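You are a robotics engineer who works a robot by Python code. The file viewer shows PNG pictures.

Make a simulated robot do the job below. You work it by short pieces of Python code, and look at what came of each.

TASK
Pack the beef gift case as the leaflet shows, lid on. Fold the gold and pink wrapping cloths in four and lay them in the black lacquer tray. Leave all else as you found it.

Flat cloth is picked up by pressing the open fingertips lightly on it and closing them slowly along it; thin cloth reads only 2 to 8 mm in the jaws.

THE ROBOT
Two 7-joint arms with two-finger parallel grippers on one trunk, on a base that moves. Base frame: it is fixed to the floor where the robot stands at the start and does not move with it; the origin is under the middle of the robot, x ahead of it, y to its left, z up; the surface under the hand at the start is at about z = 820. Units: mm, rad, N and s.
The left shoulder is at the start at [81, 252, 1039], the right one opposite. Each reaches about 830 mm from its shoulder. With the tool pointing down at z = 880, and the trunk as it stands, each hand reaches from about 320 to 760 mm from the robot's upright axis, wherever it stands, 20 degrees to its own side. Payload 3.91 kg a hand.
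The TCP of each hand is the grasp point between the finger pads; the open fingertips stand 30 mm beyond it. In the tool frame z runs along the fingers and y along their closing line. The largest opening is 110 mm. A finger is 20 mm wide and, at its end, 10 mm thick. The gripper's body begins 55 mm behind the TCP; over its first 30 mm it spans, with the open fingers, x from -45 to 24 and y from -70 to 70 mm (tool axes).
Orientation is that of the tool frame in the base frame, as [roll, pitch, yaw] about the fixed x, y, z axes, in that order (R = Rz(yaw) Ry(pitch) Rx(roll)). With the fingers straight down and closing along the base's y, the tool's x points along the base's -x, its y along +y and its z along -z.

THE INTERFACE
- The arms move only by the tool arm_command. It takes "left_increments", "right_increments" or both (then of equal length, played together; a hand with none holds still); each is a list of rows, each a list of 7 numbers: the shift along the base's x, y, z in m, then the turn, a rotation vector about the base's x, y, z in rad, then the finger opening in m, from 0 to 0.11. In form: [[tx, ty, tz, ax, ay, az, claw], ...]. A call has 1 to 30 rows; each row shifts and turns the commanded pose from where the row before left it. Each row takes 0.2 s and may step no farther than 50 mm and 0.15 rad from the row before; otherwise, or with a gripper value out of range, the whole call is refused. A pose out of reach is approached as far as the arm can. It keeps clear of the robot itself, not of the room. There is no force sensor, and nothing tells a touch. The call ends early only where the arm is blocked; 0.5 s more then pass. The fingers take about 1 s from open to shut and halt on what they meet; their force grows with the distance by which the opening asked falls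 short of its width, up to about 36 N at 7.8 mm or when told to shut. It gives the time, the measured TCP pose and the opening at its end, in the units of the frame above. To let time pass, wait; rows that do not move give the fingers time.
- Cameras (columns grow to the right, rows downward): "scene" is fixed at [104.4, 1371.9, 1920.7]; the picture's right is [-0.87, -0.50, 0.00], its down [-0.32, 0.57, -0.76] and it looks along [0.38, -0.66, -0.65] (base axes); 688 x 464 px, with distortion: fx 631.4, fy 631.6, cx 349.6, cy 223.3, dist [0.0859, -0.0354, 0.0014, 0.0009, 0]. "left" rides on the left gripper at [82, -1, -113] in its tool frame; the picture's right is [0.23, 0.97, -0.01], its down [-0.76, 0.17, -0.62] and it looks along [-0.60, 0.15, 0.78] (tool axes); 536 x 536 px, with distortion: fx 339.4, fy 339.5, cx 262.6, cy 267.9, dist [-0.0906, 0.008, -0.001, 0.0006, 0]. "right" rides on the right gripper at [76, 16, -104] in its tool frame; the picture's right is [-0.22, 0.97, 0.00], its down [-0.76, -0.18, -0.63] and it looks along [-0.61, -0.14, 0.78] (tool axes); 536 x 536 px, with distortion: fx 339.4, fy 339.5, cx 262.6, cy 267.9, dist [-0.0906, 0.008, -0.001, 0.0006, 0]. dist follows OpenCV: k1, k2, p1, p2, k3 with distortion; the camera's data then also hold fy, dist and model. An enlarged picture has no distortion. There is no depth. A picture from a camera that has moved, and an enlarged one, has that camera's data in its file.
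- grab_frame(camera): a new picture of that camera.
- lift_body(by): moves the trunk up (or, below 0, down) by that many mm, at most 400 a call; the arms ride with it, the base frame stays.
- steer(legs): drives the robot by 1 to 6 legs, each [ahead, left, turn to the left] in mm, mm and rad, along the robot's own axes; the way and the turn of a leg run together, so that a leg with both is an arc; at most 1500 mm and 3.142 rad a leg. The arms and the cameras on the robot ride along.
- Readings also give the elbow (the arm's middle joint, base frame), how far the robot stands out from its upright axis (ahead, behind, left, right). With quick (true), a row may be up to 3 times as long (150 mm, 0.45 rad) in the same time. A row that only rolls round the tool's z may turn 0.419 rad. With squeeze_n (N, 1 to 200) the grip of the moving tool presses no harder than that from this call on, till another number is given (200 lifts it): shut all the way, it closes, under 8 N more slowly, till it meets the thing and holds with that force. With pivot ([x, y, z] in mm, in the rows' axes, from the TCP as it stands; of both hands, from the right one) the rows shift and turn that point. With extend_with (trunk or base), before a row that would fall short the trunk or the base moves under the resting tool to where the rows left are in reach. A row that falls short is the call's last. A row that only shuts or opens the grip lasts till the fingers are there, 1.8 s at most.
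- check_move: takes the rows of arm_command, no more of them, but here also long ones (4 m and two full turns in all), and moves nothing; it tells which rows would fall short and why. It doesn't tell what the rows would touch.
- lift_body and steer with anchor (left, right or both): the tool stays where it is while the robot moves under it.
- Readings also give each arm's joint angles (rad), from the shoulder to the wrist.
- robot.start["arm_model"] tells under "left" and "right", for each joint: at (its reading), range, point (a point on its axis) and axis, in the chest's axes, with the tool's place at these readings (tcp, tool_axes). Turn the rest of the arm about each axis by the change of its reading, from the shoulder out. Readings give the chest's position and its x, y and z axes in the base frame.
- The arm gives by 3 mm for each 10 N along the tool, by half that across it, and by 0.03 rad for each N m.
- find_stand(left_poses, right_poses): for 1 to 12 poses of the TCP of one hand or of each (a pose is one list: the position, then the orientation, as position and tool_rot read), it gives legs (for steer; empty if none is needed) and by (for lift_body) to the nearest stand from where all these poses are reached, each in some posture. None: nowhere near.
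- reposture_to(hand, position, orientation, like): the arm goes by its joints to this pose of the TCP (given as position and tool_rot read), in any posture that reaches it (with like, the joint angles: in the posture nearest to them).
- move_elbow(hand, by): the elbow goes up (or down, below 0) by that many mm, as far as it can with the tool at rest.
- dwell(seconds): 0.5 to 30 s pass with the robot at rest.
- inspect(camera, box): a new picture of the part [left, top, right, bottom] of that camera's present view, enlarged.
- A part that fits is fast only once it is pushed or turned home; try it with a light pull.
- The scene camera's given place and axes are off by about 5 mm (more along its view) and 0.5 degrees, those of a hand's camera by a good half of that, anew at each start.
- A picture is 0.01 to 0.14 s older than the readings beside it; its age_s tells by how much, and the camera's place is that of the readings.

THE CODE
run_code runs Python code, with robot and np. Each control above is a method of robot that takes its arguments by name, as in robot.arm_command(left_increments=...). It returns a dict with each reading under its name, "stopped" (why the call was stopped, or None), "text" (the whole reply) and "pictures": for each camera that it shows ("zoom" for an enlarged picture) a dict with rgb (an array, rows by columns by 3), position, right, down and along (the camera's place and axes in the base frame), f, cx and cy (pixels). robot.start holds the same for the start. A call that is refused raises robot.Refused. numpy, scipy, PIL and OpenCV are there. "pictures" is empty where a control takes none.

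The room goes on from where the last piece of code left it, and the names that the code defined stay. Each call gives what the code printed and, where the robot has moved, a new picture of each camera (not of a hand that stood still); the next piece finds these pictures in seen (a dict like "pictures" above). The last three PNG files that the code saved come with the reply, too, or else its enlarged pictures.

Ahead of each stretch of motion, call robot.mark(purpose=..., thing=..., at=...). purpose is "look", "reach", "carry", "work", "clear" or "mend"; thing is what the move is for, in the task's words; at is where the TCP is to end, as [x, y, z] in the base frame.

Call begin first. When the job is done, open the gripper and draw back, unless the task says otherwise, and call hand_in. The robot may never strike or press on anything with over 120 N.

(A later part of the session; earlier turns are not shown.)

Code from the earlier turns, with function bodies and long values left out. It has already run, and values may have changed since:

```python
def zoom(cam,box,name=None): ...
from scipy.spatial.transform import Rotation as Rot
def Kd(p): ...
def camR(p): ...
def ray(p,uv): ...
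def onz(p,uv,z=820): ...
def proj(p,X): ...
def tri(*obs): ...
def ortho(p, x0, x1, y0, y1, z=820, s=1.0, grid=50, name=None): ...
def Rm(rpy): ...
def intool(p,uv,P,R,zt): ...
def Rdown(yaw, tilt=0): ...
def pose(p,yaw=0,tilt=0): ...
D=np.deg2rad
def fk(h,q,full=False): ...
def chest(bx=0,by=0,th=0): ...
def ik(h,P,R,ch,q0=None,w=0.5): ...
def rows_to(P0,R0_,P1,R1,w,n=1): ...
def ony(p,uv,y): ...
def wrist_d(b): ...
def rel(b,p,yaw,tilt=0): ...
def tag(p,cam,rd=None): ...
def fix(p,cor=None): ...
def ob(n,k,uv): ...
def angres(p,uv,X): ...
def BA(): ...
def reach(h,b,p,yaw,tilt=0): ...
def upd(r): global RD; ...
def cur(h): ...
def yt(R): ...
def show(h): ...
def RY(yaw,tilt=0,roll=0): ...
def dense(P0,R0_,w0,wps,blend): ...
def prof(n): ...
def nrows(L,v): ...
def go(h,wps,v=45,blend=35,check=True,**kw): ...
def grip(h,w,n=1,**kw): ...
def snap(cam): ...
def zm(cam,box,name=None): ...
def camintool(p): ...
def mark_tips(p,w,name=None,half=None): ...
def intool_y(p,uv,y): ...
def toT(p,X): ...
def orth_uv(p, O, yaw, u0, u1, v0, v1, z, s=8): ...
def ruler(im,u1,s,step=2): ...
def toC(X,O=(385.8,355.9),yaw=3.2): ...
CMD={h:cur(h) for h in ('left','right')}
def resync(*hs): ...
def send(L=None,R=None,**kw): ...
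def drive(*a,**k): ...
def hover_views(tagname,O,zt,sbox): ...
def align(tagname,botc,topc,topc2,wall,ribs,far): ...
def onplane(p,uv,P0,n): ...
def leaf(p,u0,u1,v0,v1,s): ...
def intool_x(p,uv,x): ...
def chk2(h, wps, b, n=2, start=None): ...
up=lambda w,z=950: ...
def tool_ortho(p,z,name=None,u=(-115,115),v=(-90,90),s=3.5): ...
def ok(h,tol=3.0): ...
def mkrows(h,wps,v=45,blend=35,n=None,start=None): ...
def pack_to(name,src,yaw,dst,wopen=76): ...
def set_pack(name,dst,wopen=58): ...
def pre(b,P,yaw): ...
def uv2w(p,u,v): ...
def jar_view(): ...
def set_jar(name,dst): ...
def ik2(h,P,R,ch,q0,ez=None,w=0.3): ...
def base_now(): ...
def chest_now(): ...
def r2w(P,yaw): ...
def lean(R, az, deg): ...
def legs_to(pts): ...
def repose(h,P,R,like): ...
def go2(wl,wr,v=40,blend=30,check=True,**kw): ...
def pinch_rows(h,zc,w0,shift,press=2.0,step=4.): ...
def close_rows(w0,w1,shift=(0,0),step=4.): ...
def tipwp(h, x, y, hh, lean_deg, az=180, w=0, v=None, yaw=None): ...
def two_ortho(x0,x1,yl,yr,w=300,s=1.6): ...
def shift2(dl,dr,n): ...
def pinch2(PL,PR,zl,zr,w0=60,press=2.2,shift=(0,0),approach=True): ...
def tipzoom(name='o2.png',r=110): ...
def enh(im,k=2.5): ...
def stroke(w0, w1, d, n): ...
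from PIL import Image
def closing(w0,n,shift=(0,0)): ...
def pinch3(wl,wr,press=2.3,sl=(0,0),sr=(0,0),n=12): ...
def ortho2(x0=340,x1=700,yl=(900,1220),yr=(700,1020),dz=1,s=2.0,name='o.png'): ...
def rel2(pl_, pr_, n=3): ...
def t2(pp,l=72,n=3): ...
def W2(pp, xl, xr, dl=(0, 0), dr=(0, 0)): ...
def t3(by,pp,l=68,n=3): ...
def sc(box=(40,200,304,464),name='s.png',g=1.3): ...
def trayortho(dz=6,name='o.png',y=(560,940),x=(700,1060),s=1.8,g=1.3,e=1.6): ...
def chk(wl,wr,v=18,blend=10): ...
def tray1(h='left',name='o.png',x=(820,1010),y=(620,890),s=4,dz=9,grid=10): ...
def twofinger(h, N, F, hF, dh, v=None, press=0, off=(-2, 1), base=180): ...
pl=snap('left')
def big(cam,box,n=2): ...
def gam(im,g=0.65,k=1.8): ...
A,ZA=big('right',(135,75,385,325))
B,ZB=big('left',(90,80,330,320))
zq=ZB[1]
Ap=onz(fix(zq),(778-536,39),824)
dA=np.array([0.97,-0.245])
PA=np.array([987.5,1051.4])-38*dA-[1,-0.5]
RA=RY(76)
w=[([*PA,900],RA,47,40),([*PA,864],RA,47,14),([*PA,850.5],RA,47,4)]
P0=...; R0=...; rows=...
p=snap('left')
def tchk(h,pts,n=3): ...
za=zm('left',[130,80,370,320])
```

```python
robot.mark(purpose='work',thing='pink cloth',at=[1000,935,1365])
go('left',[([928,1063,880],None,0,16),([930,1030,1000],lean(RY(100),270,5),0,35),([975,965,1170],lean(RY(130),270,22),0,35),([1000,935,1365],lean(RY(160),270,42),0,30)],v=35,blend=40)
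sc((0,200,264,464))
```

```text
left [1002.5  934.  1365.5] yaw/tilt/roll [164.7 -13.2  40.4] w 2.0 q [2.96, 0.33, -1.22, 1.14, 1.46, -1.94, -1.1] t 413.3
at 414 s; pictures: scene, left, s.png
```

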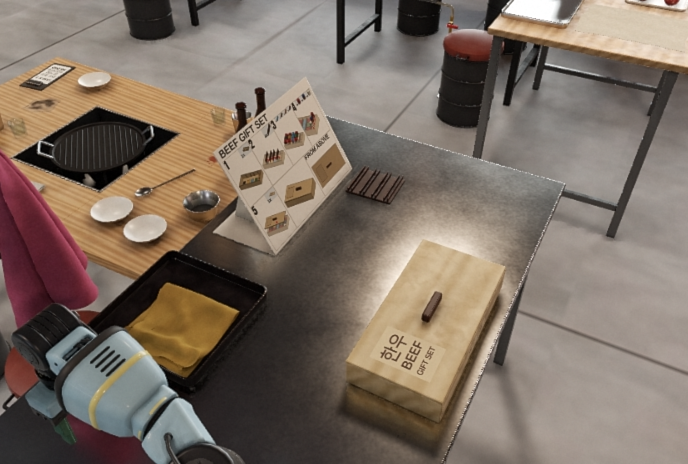

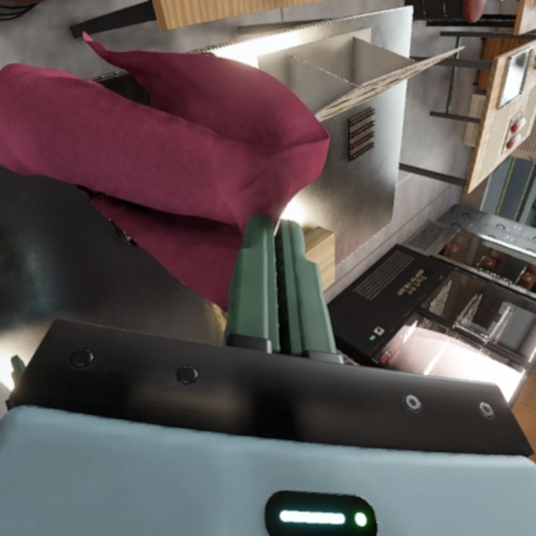

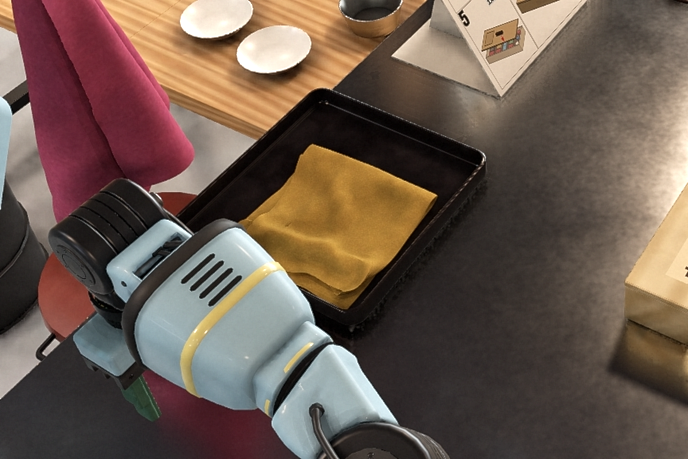

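```python
pr=snap('right');Image.fromarray(pr['rgb']).save('r0.png')
robot.mark(purpose='carry',thing='pink cloth',at=[650,1000,1365])
drive(512,1525,-90);print(base_now());show('left');show('right')
sc((0,200,264,464))
```

```text
t: 420.4
left_position: [660.8, 1005.1, 1365.4]
left_tool_rot: [2.437, -0.228, -0.242]
left_width: 2.0
left_joint angles: [2.958, 0.33, -1.222, 1.143, 1.464, -1.941, -1.101]
left_elbow: [846.0, 1225.9, 1279.0]
right_position: [402.1, 1130.4, 1014.6]
right_tool_rot: [-3.14, 0.0, -3.119]
right_width: 61.3
right_joint angles: [2.452, 0.576, -1.354, 2.063, 1.972, -1.775, -0.037]
right_elbow: [104.2, 1161.9, 1130.9]
trunk travel left (down, up): [-300.0, 214.0]
robot x, y, heading: [509.3, 1520.5, -1.569]
stands out: [550.0, 320.0, 410.0, 480.0]
chest position: [512.5, 1459.9, 1050.1]
chest axes: [[0.0008, -0.833, -0.5533], [1.0, 0.0007, 0.0003], [0.0002, -0.5533, 0.833]]
(509.3, 1520.5, np.float64(-89.89707805602616))
left [ 660.8 1005.1 1365.4] yaw/tilt/roll [166.1 -13.1  40.4] w 2.0 q [2.96, 0.33, -1.22, 1.14, 1.46, -1.94, -1.1] t 420.4
right [ 402.1 1130.4 1014.6] yaw/tilt/roll [ 1.3 -0.  -0.1] w 61.3 q [2.45, 0.58, -1.35, 2.06, 1.97, -1.78, -0.04] t 420.4
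at 421 s; pictures: scene, right, left, r0.png, s.png
```

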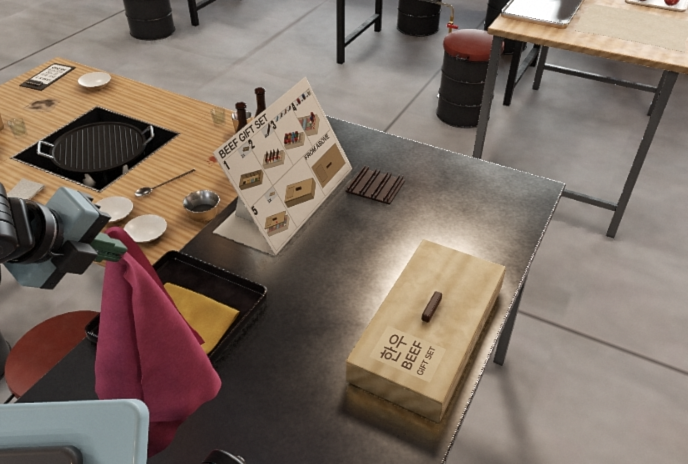

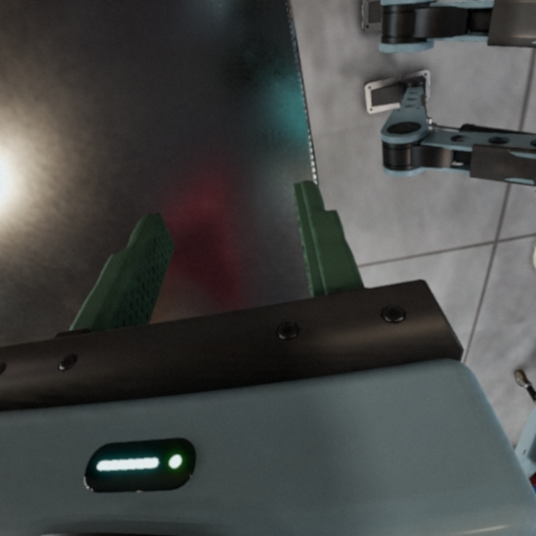

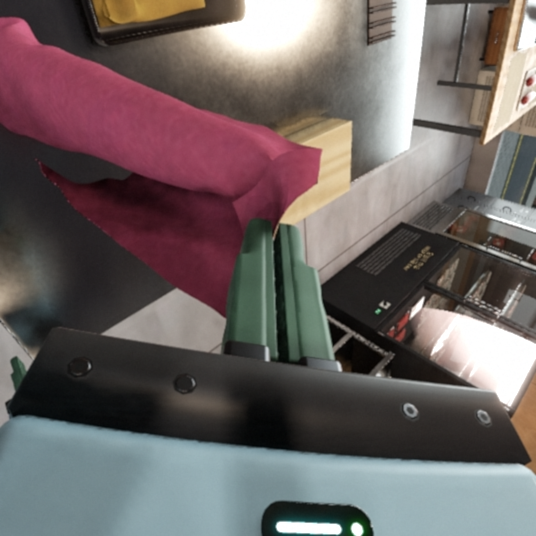

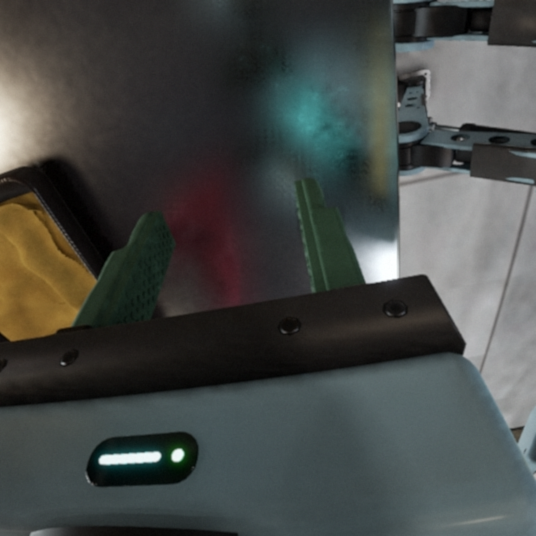

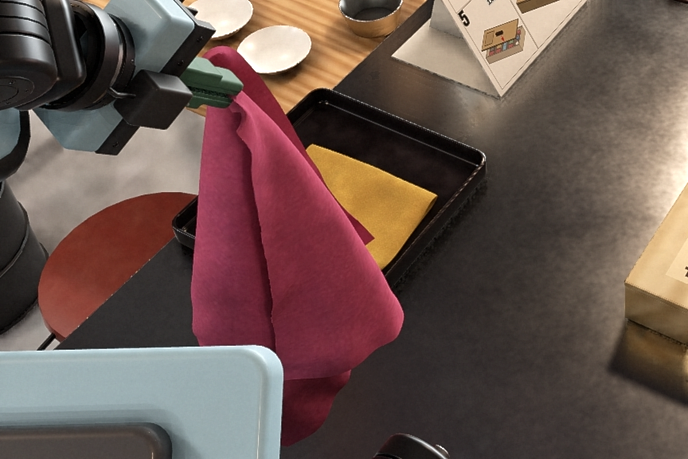

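```python
upd(robot.dwell(seconds=1.5))
pl=snap('left');ps=snap('scene')
zs=zm('scene',[80,300,244,464]);zl=zm('left',[0,60,270,330])
Image.fromarray(gam(zs['rgb'],0.7,2.2)).save('s.png');Image.fromarray(gam(zl['rgb'],0.6,2)).save('o.png')
```

```text
at 425 s; pictures: scene, s.png, o.png
```

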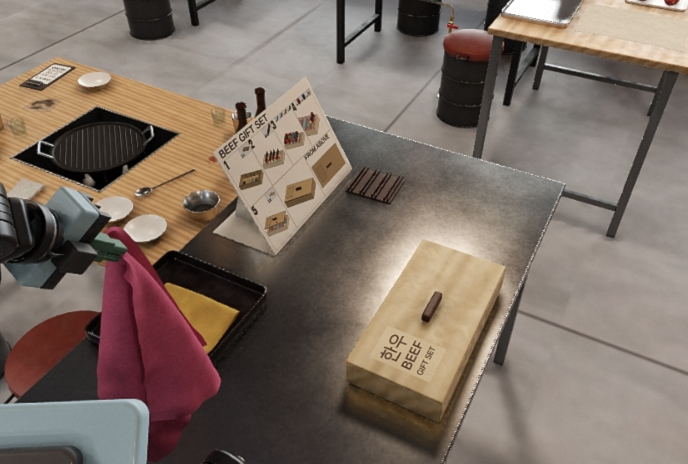

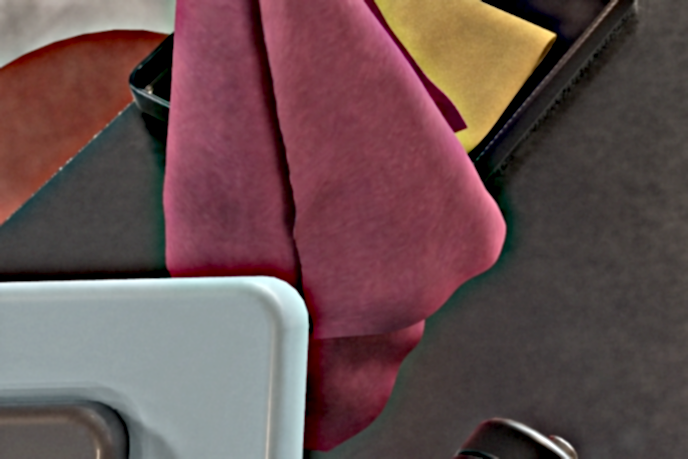

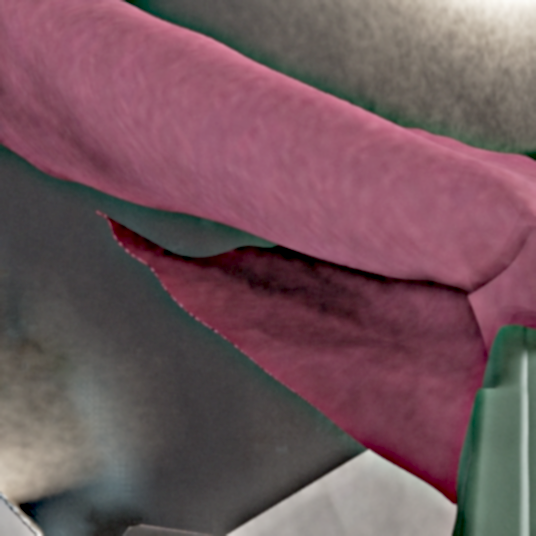

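```python
ZS,ZL=fix(zs),fix(zl)
Cc,e=tri((ZS,(311,339)),(ZL,(96,211)));print('C',Cc,e)
def curve(pa,ua,pb,ub):
    ub=np.array(ub,float);t=np.linspace(0,len(ub)-1,200);U=np.c_[np.interp(t,range(len(ub)),ub[:,0]),np.interp(t,range(len(ub)),ub[:,1])]
    for u in ua:
        r=min((tri((pa,u),(pb,tuple(v))) for v in U),key=lambda q:q[1][0]);print(u,r[0].round(),r[1])
curve(ZS,[(306,315),(302,290),(296,240),(290,170),(275,100)],ZL,[(96,211),(115,240),(155,272),(180,305),(240,350),(365,450),(450,500)])
print()
curve(ZS,[(345,338),(380,335),(425,318),(470,278)],ZL,[(96,211),(140,233),(190,257),(215,256),(250,247),(280,246)])
```

```text
C [ 646.2 1027.5 1005.9] [0.0, 0.0]
(306, 315) [ 641. 1029. 1037.] [0.0, 0.0]
(302, 290) [ 638. 1029. 1063.] [0.1, 0.1]
(296, 240) [ 632. 1026. 1111.] [0.0, 0.0]
(290, 170) [ 624. 1023. 1173.] [0.1, 0.1]
(275, 100) [ 623. 1020. 1226.] [0.2, 0.2]

(345, 338) [ 632. 1016. 1002.] [0.1, 0.1]
(380, 335) [ 618. 1003.  999.] [0.1, 0.1]
(425, 318) [ 601.  983. 1002.] [0.1, 0.1]
(470, 278) [ 596.  948. 1003.] [0.1, 0.1]
at 425 s; pictures: none, as the robot has not moved
```

```python
a=ortho(fix(pl),560,780,880,1100,1006,3,20);b=ortho(fix(ps),560,780,880,1100,1006,3,20)
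Image.fromarray(gam(np.hstack([a,b]))).save('o.png')
print(fix(pl)['position'])
for x in (520,560,600):
    print(x,tchk('left',[([x,975,1365],lean(RY(215),270,42))]))
```

```text
[ 748.3 1070.2 1445. ]
520 left hand would fall short: row 2, 3 (row 2: the arm would meet the robot's body; short by 8.0 mm and 0.052 rad; the last pose is in reach with the trunk moved by 100.0 mm; with extend_with the robot looks for a place from which t
560 left hand would fall short: row 3 (row 3: the arm would meet the robot's body; short by 16.0 mm and 0.14 rad; the last pose is in reach with the trunk moved by 50.0 mm; with extend_with the robot looks for a place from which the r
600 every row is in reach
at 425 s; pictures: scene, o.png
```

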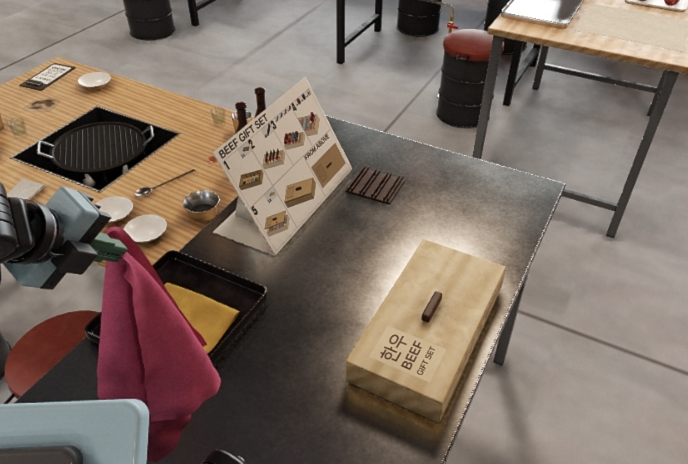

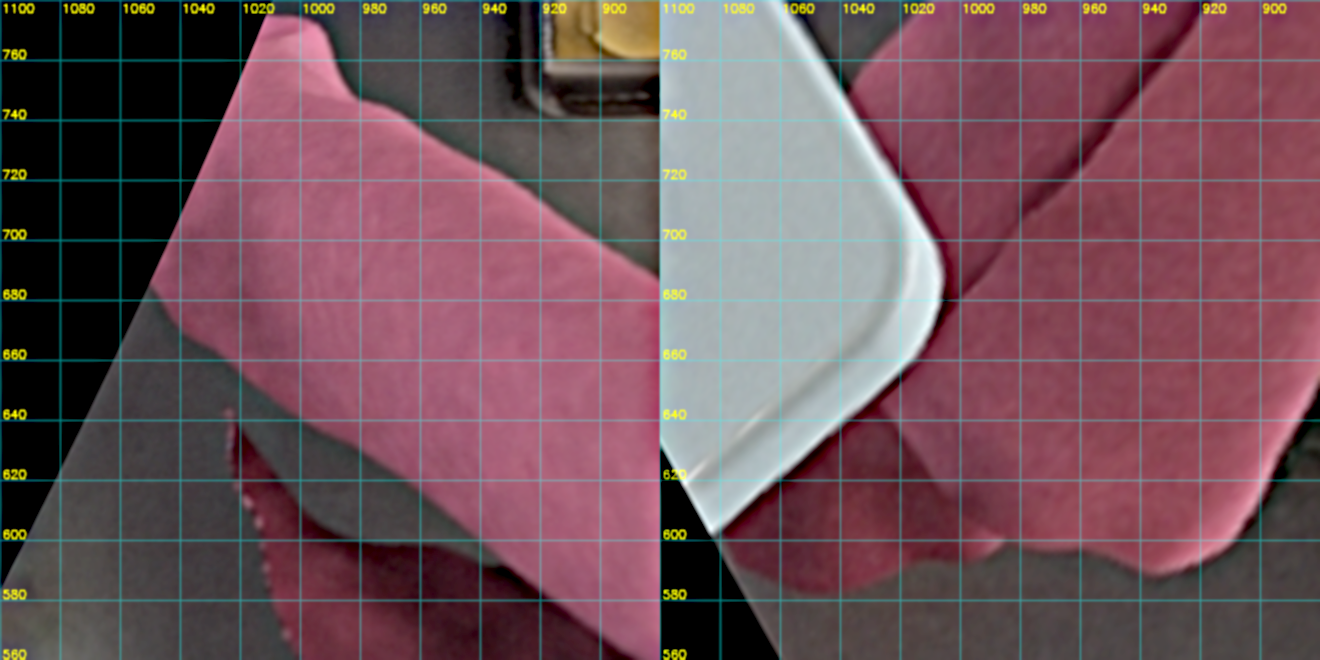

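```python
def Rg(az,ln): return lean(RY(az-180),az+180,ln)   # hand comes from azimuth az, camera underneath
for az,ln in ((130,70),(130,55),(115,65),(145,65)):
    R=Rg(az,ln);G=np.array([598,1000,1018.])
    print(az,ln,tchk('right',[(G-130*R[:,2],R),(G,R)]))
print(tchk('left',[([640,1000,1365],lean(RY(210),270,42))]))
```

```text
130 70 every row is in reach
130 55 right hand would fall short: row 3, 4 (row 3: the arm would meet the robot's body; short by 36.0 mm and 0.297 rad; another posture of the arm reaches the last pose; with extend_with the robot looks for a place from which the rows 
115 65 right hand would fall short: row 2, 3, 4, 5 (row 2: the arm would meet the robot's body; short by 31.0 mm and 0.314 rad; another posture of the arm reaches the last pose; with extend_with the robot looks for a place from which the
145 65 every row is in reach
every row is in reach
at 425 s; pictures: scene
```

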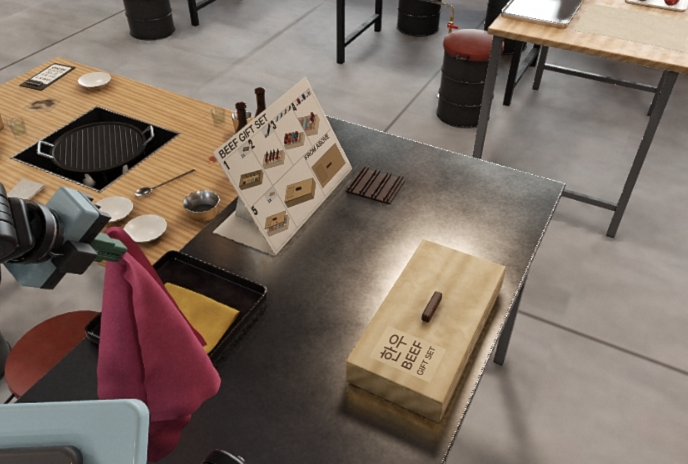

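```python
R=Rg(142,70);G=np.array([596,958,1018.])
robot.mark(purpose='reach',thing='pink cloth',at=G.tolist())
go2([([640,968,1365],lean(RY(222),270,42),0,10)],[(G-140*R[:,2],R,50,14)],v=14,blend=0)
upd(robot.dwell(seconds=1.5))
pl=snap('left');pr=snap('right');ps=snap('scene')
zs=zm('scene',[70,220,314,464]);Image.fromarray(gam(zs['rgb'],0.7,2.2)).save('s.png')
```

```text
left [ 640.5  969.1 1364.9] yaw/tilt/roll [-146.1   26.8   33.8] w 2.0 q [2.93, 0.22, -1.2, 0.96, 1.38, -1.89, -0.12] t 434.0
right [ 492.4 1037.7 1064.7] yaw/tilt/roll [-38.2  70.1   0.4] w 50.4 q [2.09, 0.73, -1.17, 2.28, 0.96, -0.92, 0.83] t 434.0
at 436 s; pictures: scene, right, left, s.png
```

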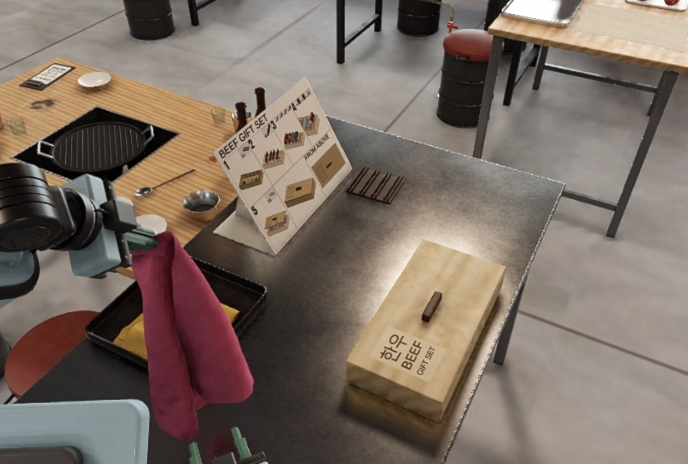

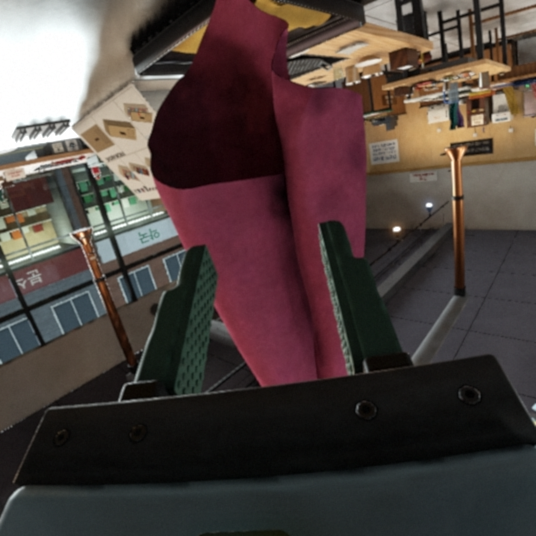

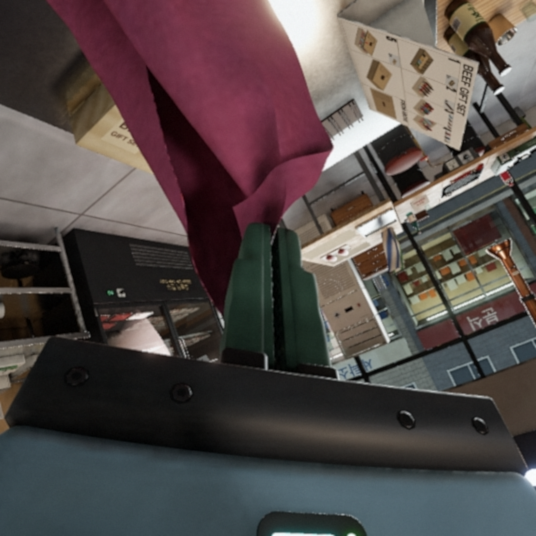

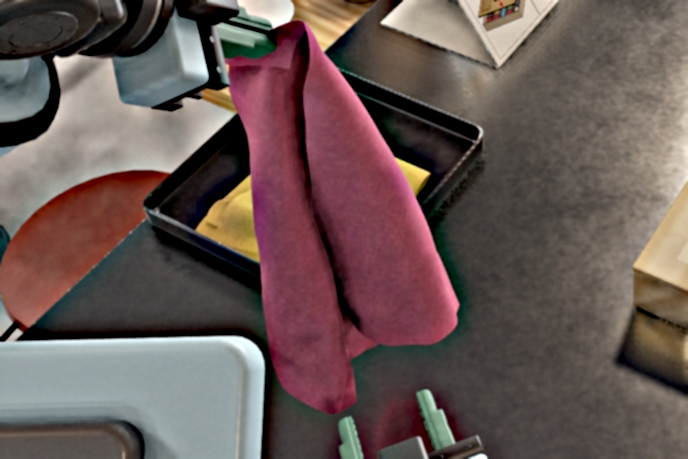

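```python
def pose(P,R): return [float(a) for a in P]+Rot.from_matrix(R).as_euler('xyz').tolist()
for x,y in ((560,930),(540,900),(580,900)):
    print(x,y,'L',tchk('left',[([x,y,1365],lean(RY(150),270,42))]))
    for az in (80,95,110):
        R=Rg(az,72);G=np.array([x-15,y+22,1018.])
        print('   R',az,tchk('right',[(G-120*R[:,2],R),(G,R)])[:170])
```

```text
560 930 L left hand would fall short: row 2, 3 (row 2: the arm would meet the robot's body; short by 6.0 mm and 0.087 rad; the last pose is in reach with the trunk moved by 100.0 mm; with extend_with the robot looks for a place from which t
   R 80 every row is in reach
   R 95 every row is in reach
   R 110 every row is in reach
540 900 L left hand would fall short: row 2, 3 (row 2: the arm would meet the robot's body; short by 31.0 mm and 0.314 rad; the last pose is in reach with the trunk moved by 150.0 mm; with extend_with the robot looks for a place from which 
   R 80 every row is in reach
   R 95 every row is in reach
   R 110 every row is in reach
580 900 L left hand would fall short: row 3 (row 3: the arm would meet the robot's body; short by 27.0 mm and 0.367 rad; the last pose is in reach with the trunk moved by 150.0 mm; with extend_with the robot looks for a place from which the
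   R 80 every row is in reach
   R 95 every row is in reach
   R 110 every row is in reach
at 436 s; pictures: scene
```

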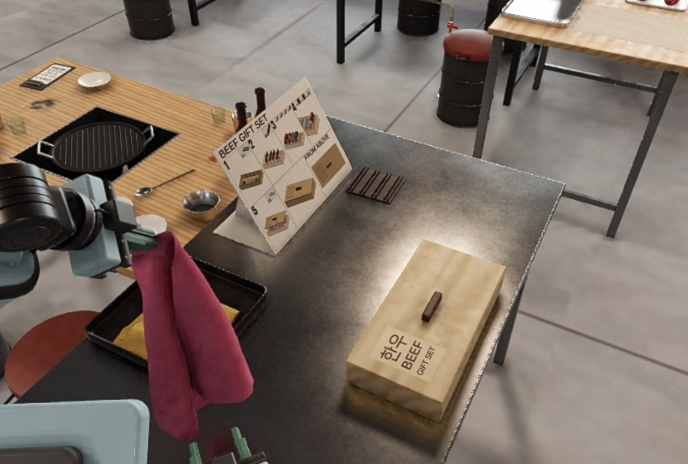

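```python
for x,y,z in ((620,950,1350),(600,950,1335),(640,930,1350),(620,930,1335)):
    print(x,y,z,'L',tchk('left',[([x,y,z],lean(RY(148),270,42))])[:100])
    for az in (75,90):
        R=Rg(az,72);G=np.array([x-10,y+22,z-347.])
        print('   R',az,tchk('right',[(G-110*R[:,2],R),(G,R)])[:130])
```

```text
620 950 1350 L every row is in reach
   R 75 right hand would fall short: row 3, 4, 5 (row 3: the arm would meet the robot's body; short by 24.0 mm and 0.175 rad; another post
   R 90 every row is in reach
600 950 1335 L every row is in reach
   R 75 right hand would fall short: row 3, 4 (row 3: the arm would meet the robot's body; short by 16.0 mm and 0.14 rad; another posture 
   R 90 every row is in reach
640 930 1350 L every row is in reach
   R 75 right hand would fall short: row 3, 4, 5, 6 (row 3: the arm would meet the robot's body; short by 29.0 mm and 0.192 rad; another p
   R 90 every row is in reach
620 930 1335 L every row is in reach
   R 75 right hand would fall short: row 3, 4 (row 3: the arm would meet the robot's body; short by 21.0 mm and 0.157 rad; another posture
   R 90 every row is in reach
at 436 s; pictures: scene
```

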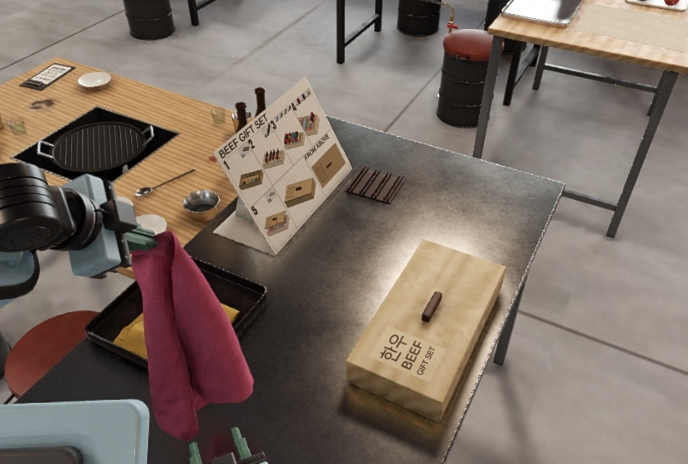

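```python
R=Rg(97,72);G=np.array([604,966,1008.])
robot.mark(purpose='mend',thing='pink cloth',at=G.tolist())
go2([([620,942,1352],lean(RY(148),270,42),0,10)],[(G-130*R[:,2],R,50,14)],v=14,blend=0)
upd(robot.dwell(seconds=1.5))
pl=snap('left');pr=snap('right');ps=snap('scene')
zs=zm('scene',[70,220,314,464]);Image.fromarray(gam(zs['rgb'],0.7,2.2)).save('s.png')
```

```text
left [ 618.1  943.5 1352.6] yaw/tilt/roll [155.  -20.6  37.3] w 2.0 q [2.92, 0.16, -1.29, 0.87, 1.41, -1.81, -1.43] t 445.6
right [ 581.5 1084.7 1048.9] yaw/tilt/roll [-78.8  71.8  -0.4] w 50.4 q [2.33, 0.04, -1.45, 2.19, 0.56, -1.96, 1.7] t 445.6
at 447 s; pictures: scene, right, left, s.png
```

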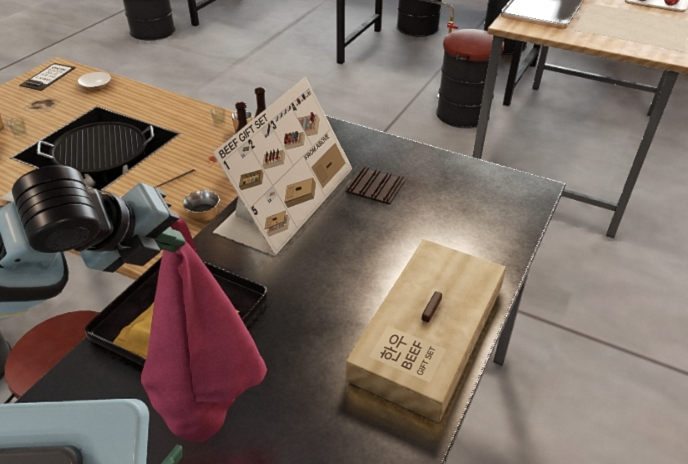

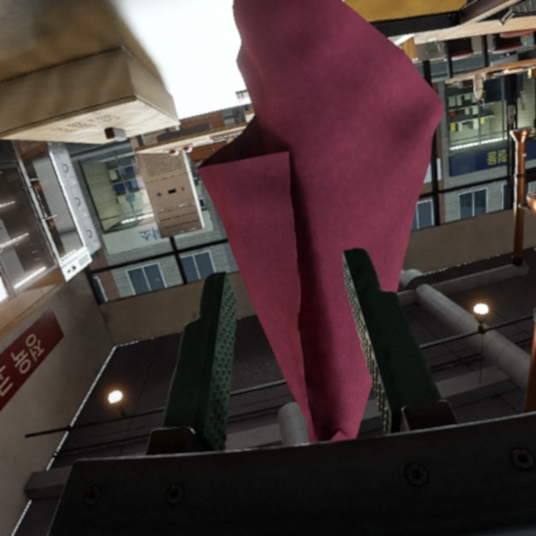

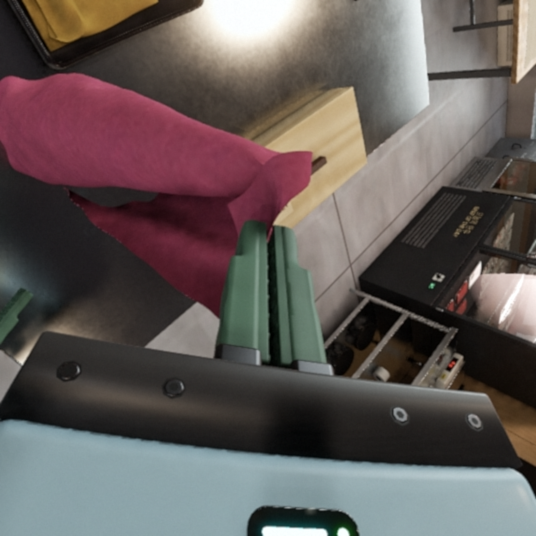

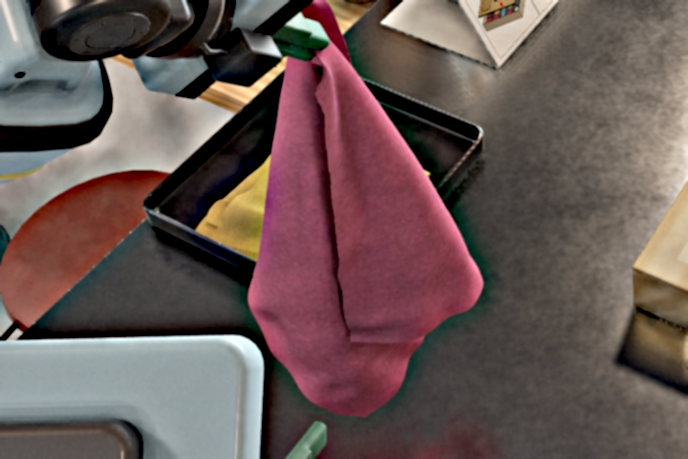

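```python
ZS=fix(zs);PR_=fix(pr);PL_=fix(pl)
print('r+s',tri((ZS,(350,341)),(PR_,(289,152))));print('r+l',tri((PL_,(68,193)),(PR_,(289,152))))
curve(ZS,[(380,341),(410,340),(425,335),(450,315),(470,305)],PR_,[(289,152),(260,157),(230,162),(199,168)])
print();curve(ZS,[(345,315),(340,280),(335,230),(328,160)],PR_,[(289,152),(292,200),(297,250),(301,300),(301,360),(312,440)])
print('lobe',tri((ZS,(249,300)),(PR_,(443,112))),tri((ZS,(355,415)),(PL_,(3,130))))
a=ortho(PL_,520,720,860,1060,995,3,20);Image.fromarray(gam(a)).save('o.png')
```

```text
r+s (array([617.9, 955.3, 987.9]), [0.2, 0.2])
r+l (array([613.7, 956.3, 988.8]), [4.1, 4.1])
(380, 341) [595. 941. 987.] [0.0, 0.0]
(410, 340) [573. 927. 987.] [0.0, 0.0]
(425, 335) [564. 916. 987.] [0.0, 0.0]
(450, 315) [558. 887. 987.] [0.1, 0.1]
(470, 305) [548. 869. 987.] [0.2, 0.2]

(345, 315) [ 612.  958. 1035.] [0.0, 0.0]
(340, 280) [ 608.  958. 1088.] [0.1, 0.1]
(335, 230) [ 596.  961. 1164.] [0.1, 0.1]
(328, 160) [ 594.  955. 1241.] [0.2, 0.2]
lobe (array([729.8, 965.2, 981.7]), [0.5, 0.5]) (array([684.8, 946.9, 776.6]), [23.2, 23.2])
at 447 s; pictures: o.png
```

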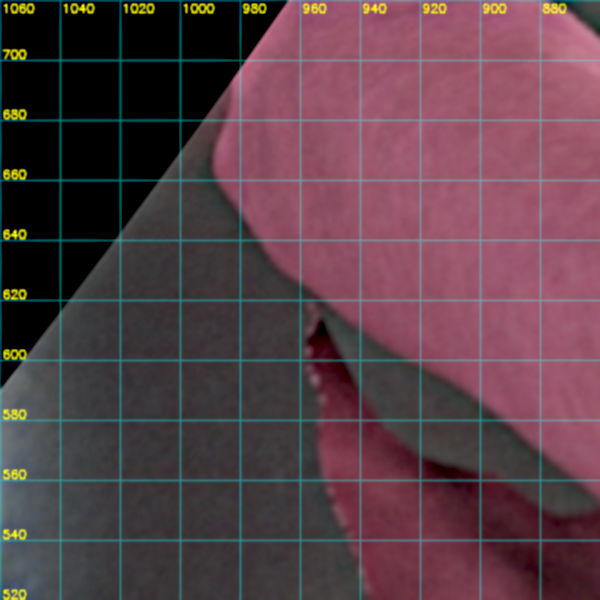

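```python
Cc=np.array([617.9,955.3,987.9])
def gp(az,depth,ninner,w,ln=74,dz=7):
    R=Rg(az,ln);u=np.array([-np.cos(D(az)),-np.sin(D(az)),0]);n=np.array([-u[1],u[0],0])
    tip=Cc+u*depth+n*(ninner-w/2)+[0,0,dz+(25-depth)/np.tan(D(ln))];return (tip-30*R[:,2],R,w)
for az in (78,82,86):
    print(az,tchk('right',[gp(az,-20,7,42)[:2],gp(az,27,7,42)[:2],gp(az,27,7,0)[:2]])[:150])
```

```text
78 every row is in reach
82 every row is in reach
86 every row is in reach
at 447 s; pictures: scene
```

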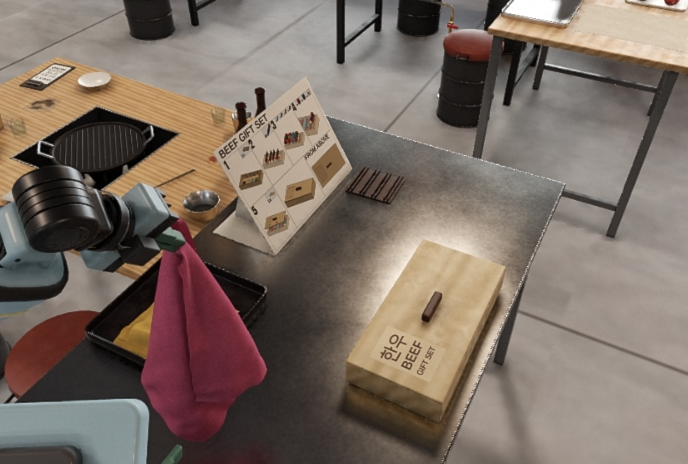

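```python
robot.mark(purpose='reach',thing='pink cloth',at=gp(78,27,7,42)[0].tolist())
go('right',[gp(78,-15,6,44)+(16,)],v=16,blend=0)
pr=snap('right');pl=snap('left');ps=snap('scene')
zr=zm('right',[150,100,410,360]);zl=zm('left',[0,110,160,270]);Image.fromarray(gam(np.hstack([zr['rgb'],zl['rgb']]))).save('o.png')
```

```text
right [ 603.5  996.5 1014.9] yaw/tilt/roll [-97.7  73.7  -0.7] w 44.5 q [2.44, -0.12, -1.71, 1.75, 0.64, -1.88, 1.9] t 449.3
at 449 s; pictures: scene, right, o.png
```

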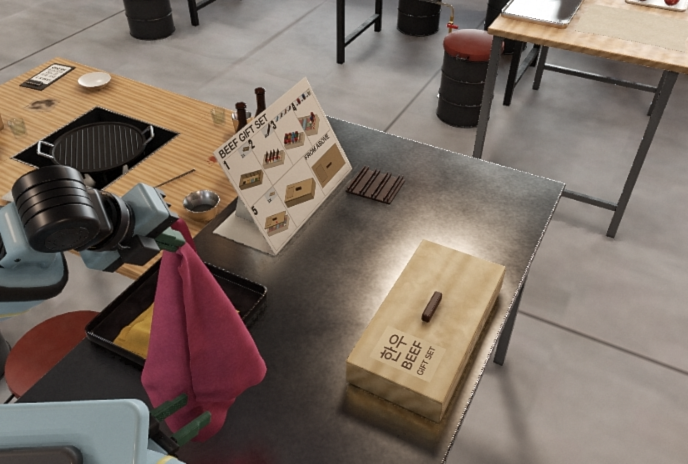

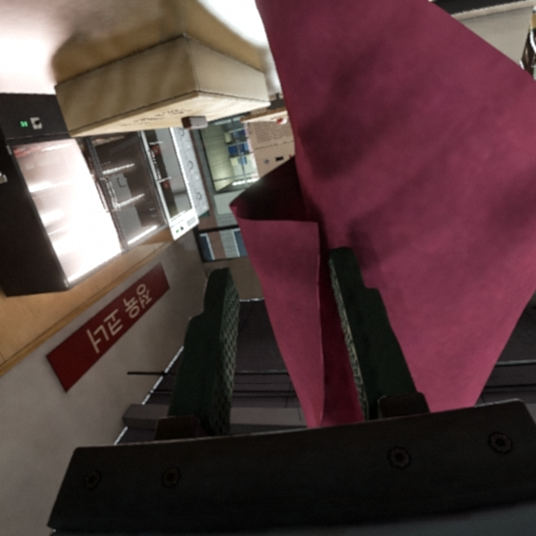

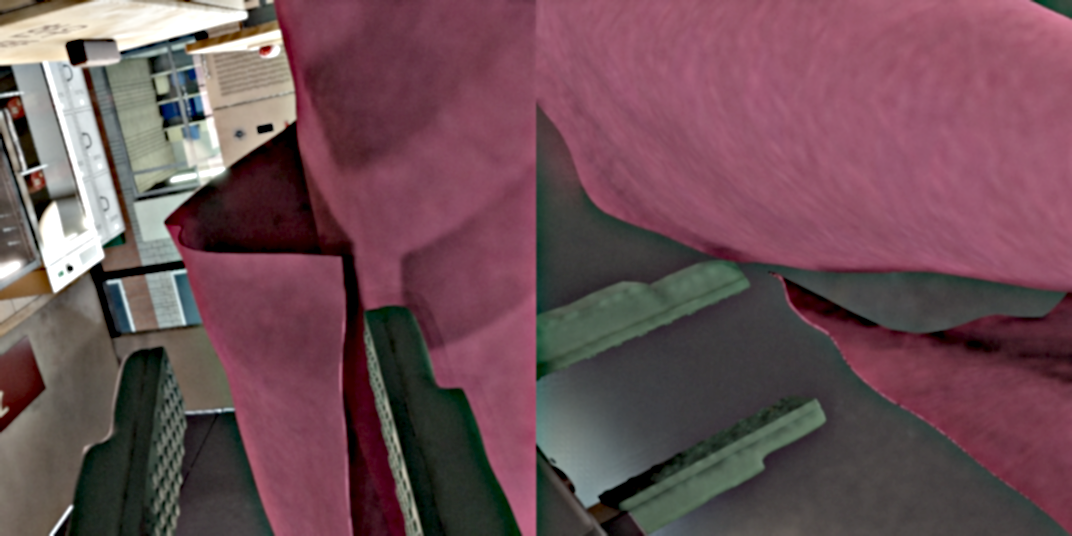

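```python
go('right',[gp(78,-5,10,46)+(6,),gp(78,27,9,46)+(6,)],v=6,blend=0)
def lookC():
    zr=zm('right',[150,130,410,390]);zl=zm('left',[0,110,160,270]);Image.fromarray(gam(np.hstack([zr['rgb'],zl['rgb']]))).save('o.png')
lookC()
```

```text
right [ 596.8  954.9 1002.6] yaw/tilt/roll [-97.8  73.7  -0.7] w 45.4 q [2.42, -0.1, -1.76, 1.66, 0.6, -1.77, 1.87] t 451.1
at 452 s; pictures: scene, right, o.png
```

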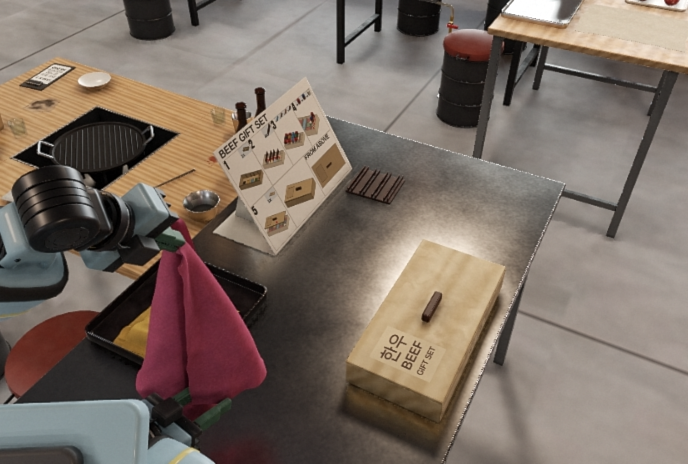

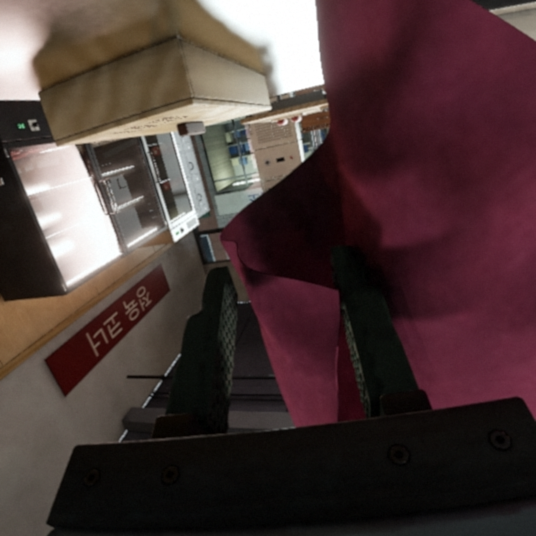

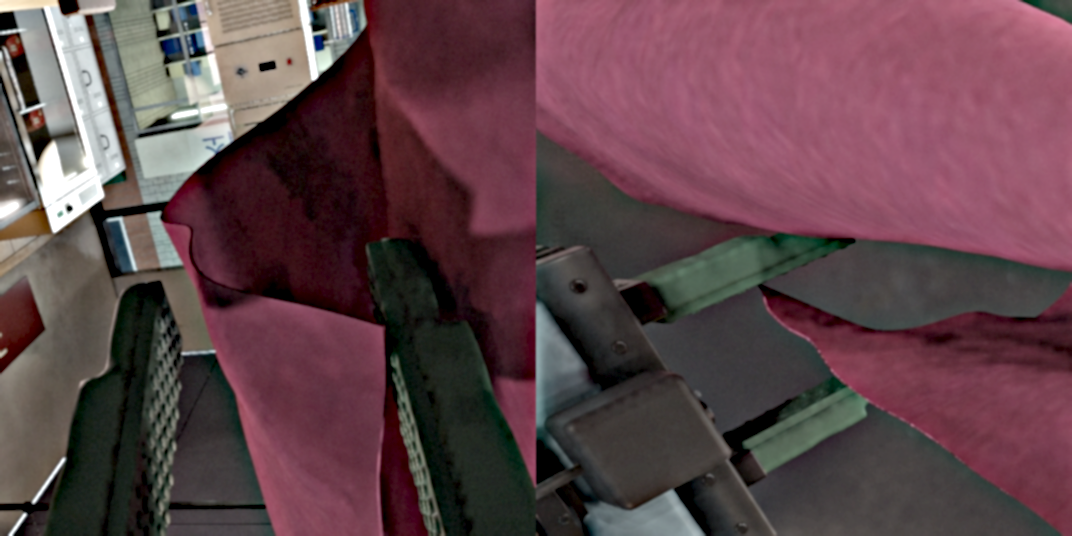

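```python
nn=np.array([np.sin(D(78)),-np.cos(D(78))])
send(R=closing(46,7,nn*16)+[[0]*7]);show('right');lookC()
```

```text
right [ 612.8  952.2 1002.8] yaw/tilt/roll [-97.6  73.7  -0.7] w 1.7 q [2.41, -0.14, -1.75, 1.6, 0.59, -1.75, 1.85] t 454.2
at 455 s; pictures: scene, right, o.png
```

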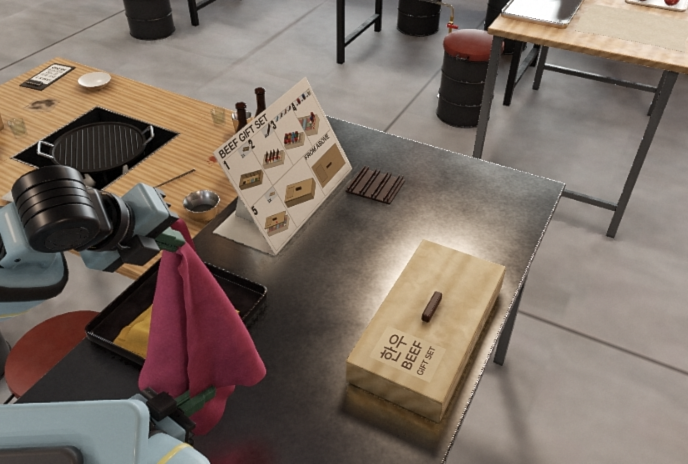

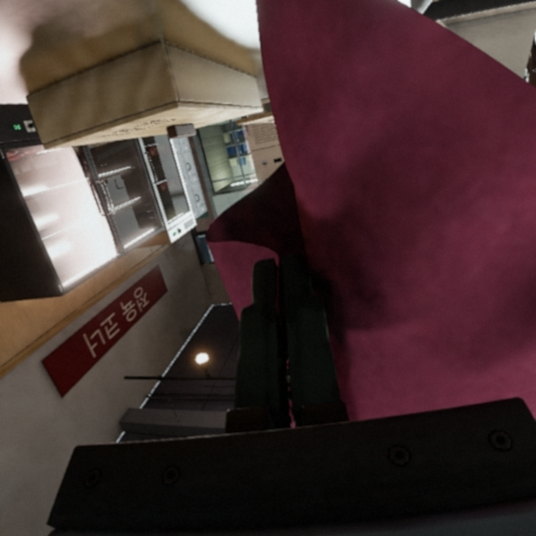

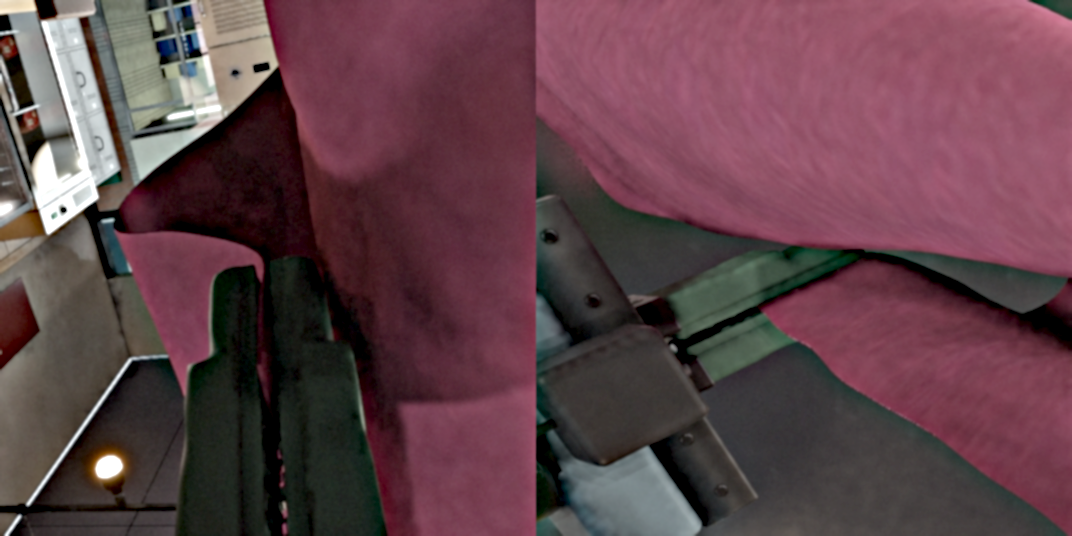

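```python
def tw(tip,R,v=None,w=0): return (np.array(tip,float)-30*R[:,2],R,w)+((v,) if v else ())
RLh=lambda ln,yaw=135: lean(RY(yaw),270,ln)
RRh=lambda ln: lean(RY(0),270,ln)
Ls=[((632,915,1318),RLh(42,146)),((650,895,1292),RLh(42,143)),((668,865,1250),RLh(41,139)),((680,830,1205),RLh(40))]
Rs=[((520,915,1012),Rg(115,68)),((425,895,1065),Rg(145,52)),((368,865,1128),Rg(150,38)),((343,830,1199),RRh(40))]
Rs[2]=(Rs[2][0],lean(lean(RY(-12),0,22),270,28))
print([round(np.linalg.norm(np.array(a[0])-b[0])) for a,b in zip(Ls,Rs)])
def both(Ls,Rs,n=5,go_=False):
    rows={}
    for h,S in (('left',Ls),('right',Rs)):
        P0,R0=CMD[h];rr=[]
        for i,(tip,R) in enumerate(S):
            P1=np.array(tip,float)-30*R[:,2];rr+=rows_to(P0,R0,P1,R,0,n if np.isscalar(n) else n[i]);P0,R0=P1,R
        rows[h]=rr
    t=robot.check_move(left_increments=rows['left'],right_increments=rows['right'])['text']
    if go_:
        if 'every row' not in t: raise RuntimeError(t)
        send(L=rows['left'],R=rows['right']);show('left');show('right')
    else: print(t[:400], max(np.linalg.norm(r[3:6]) for r in rows['right']))
both(Ls,Rs,[6,6,6,5])
both(Ls+[((680,745,1195),RLh(48)),((680,930,1000),RLh(25)),((680,1100,825),RLh(0))],Rs+[((340,745,1190),RRh(48)),((340,930,995),RRh(35)),((340,1100,822),RRh(25))],3)
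```

```text
[326, 320, 324, 337]
every row is in reach 0.10947064703005016
every row is in reach 0.21894129406010032
at 455 s; pictures: scene
```

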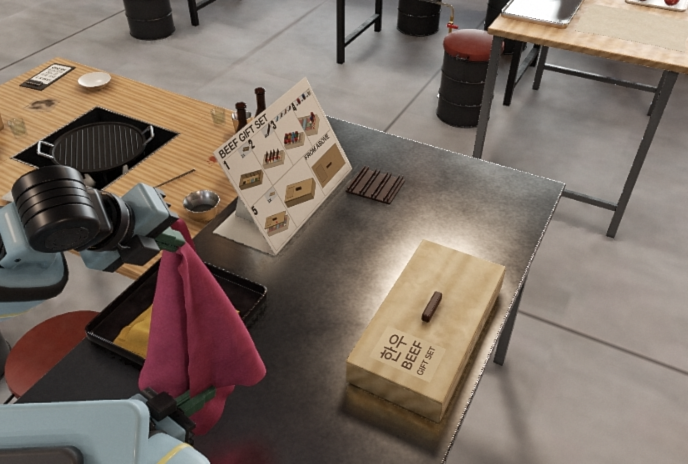

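```python
Ls=[((628,915,1322),RLh(42,146)),((640,897,1300),RLh(42,143)),((655,865,1258),RLh(41,139)),((666,830,1210),RLh(40))]
Rs=[((516,915,1016),Rs[0][1]),((415,897,1073),Rs[1][1]),((355,865,1136),Rs[2][1]),((330,830,1204),RRh(40))]
robot.mark(purpose='work',thing='pink cloth',at=[330,849,1227])
both(Ls,Rs,[6,6,6,5],True)
upd(robot.dwell(seconds=1.0))
pl=snap('left');pr=snap('right');ps=snap('scene')
zs=zm('scene',[130,170,480,464]);Image.fromarray(gam(zs['rgb'],0.7,2.0)).save('s.png')
```

```text
left [ 662.9  850.7 1233.1] yaw/tilt/roll [142.5 -26.7  30.8] w 2.0 q [2.67, 0.3, -1.34, 1.01, 1.33, -1.62, -1.67] t 460.0
right [ 323.8  844.7 1227.4] yaw/tilt/roll [  0.8  -1.3 -36.9] w 1.7 q [2.75, 0.35, -1.52, 0.96, 1.5, -1.57, -0.99] t 460.0
at 462 s; pictures: scene, right, left, s.png
```

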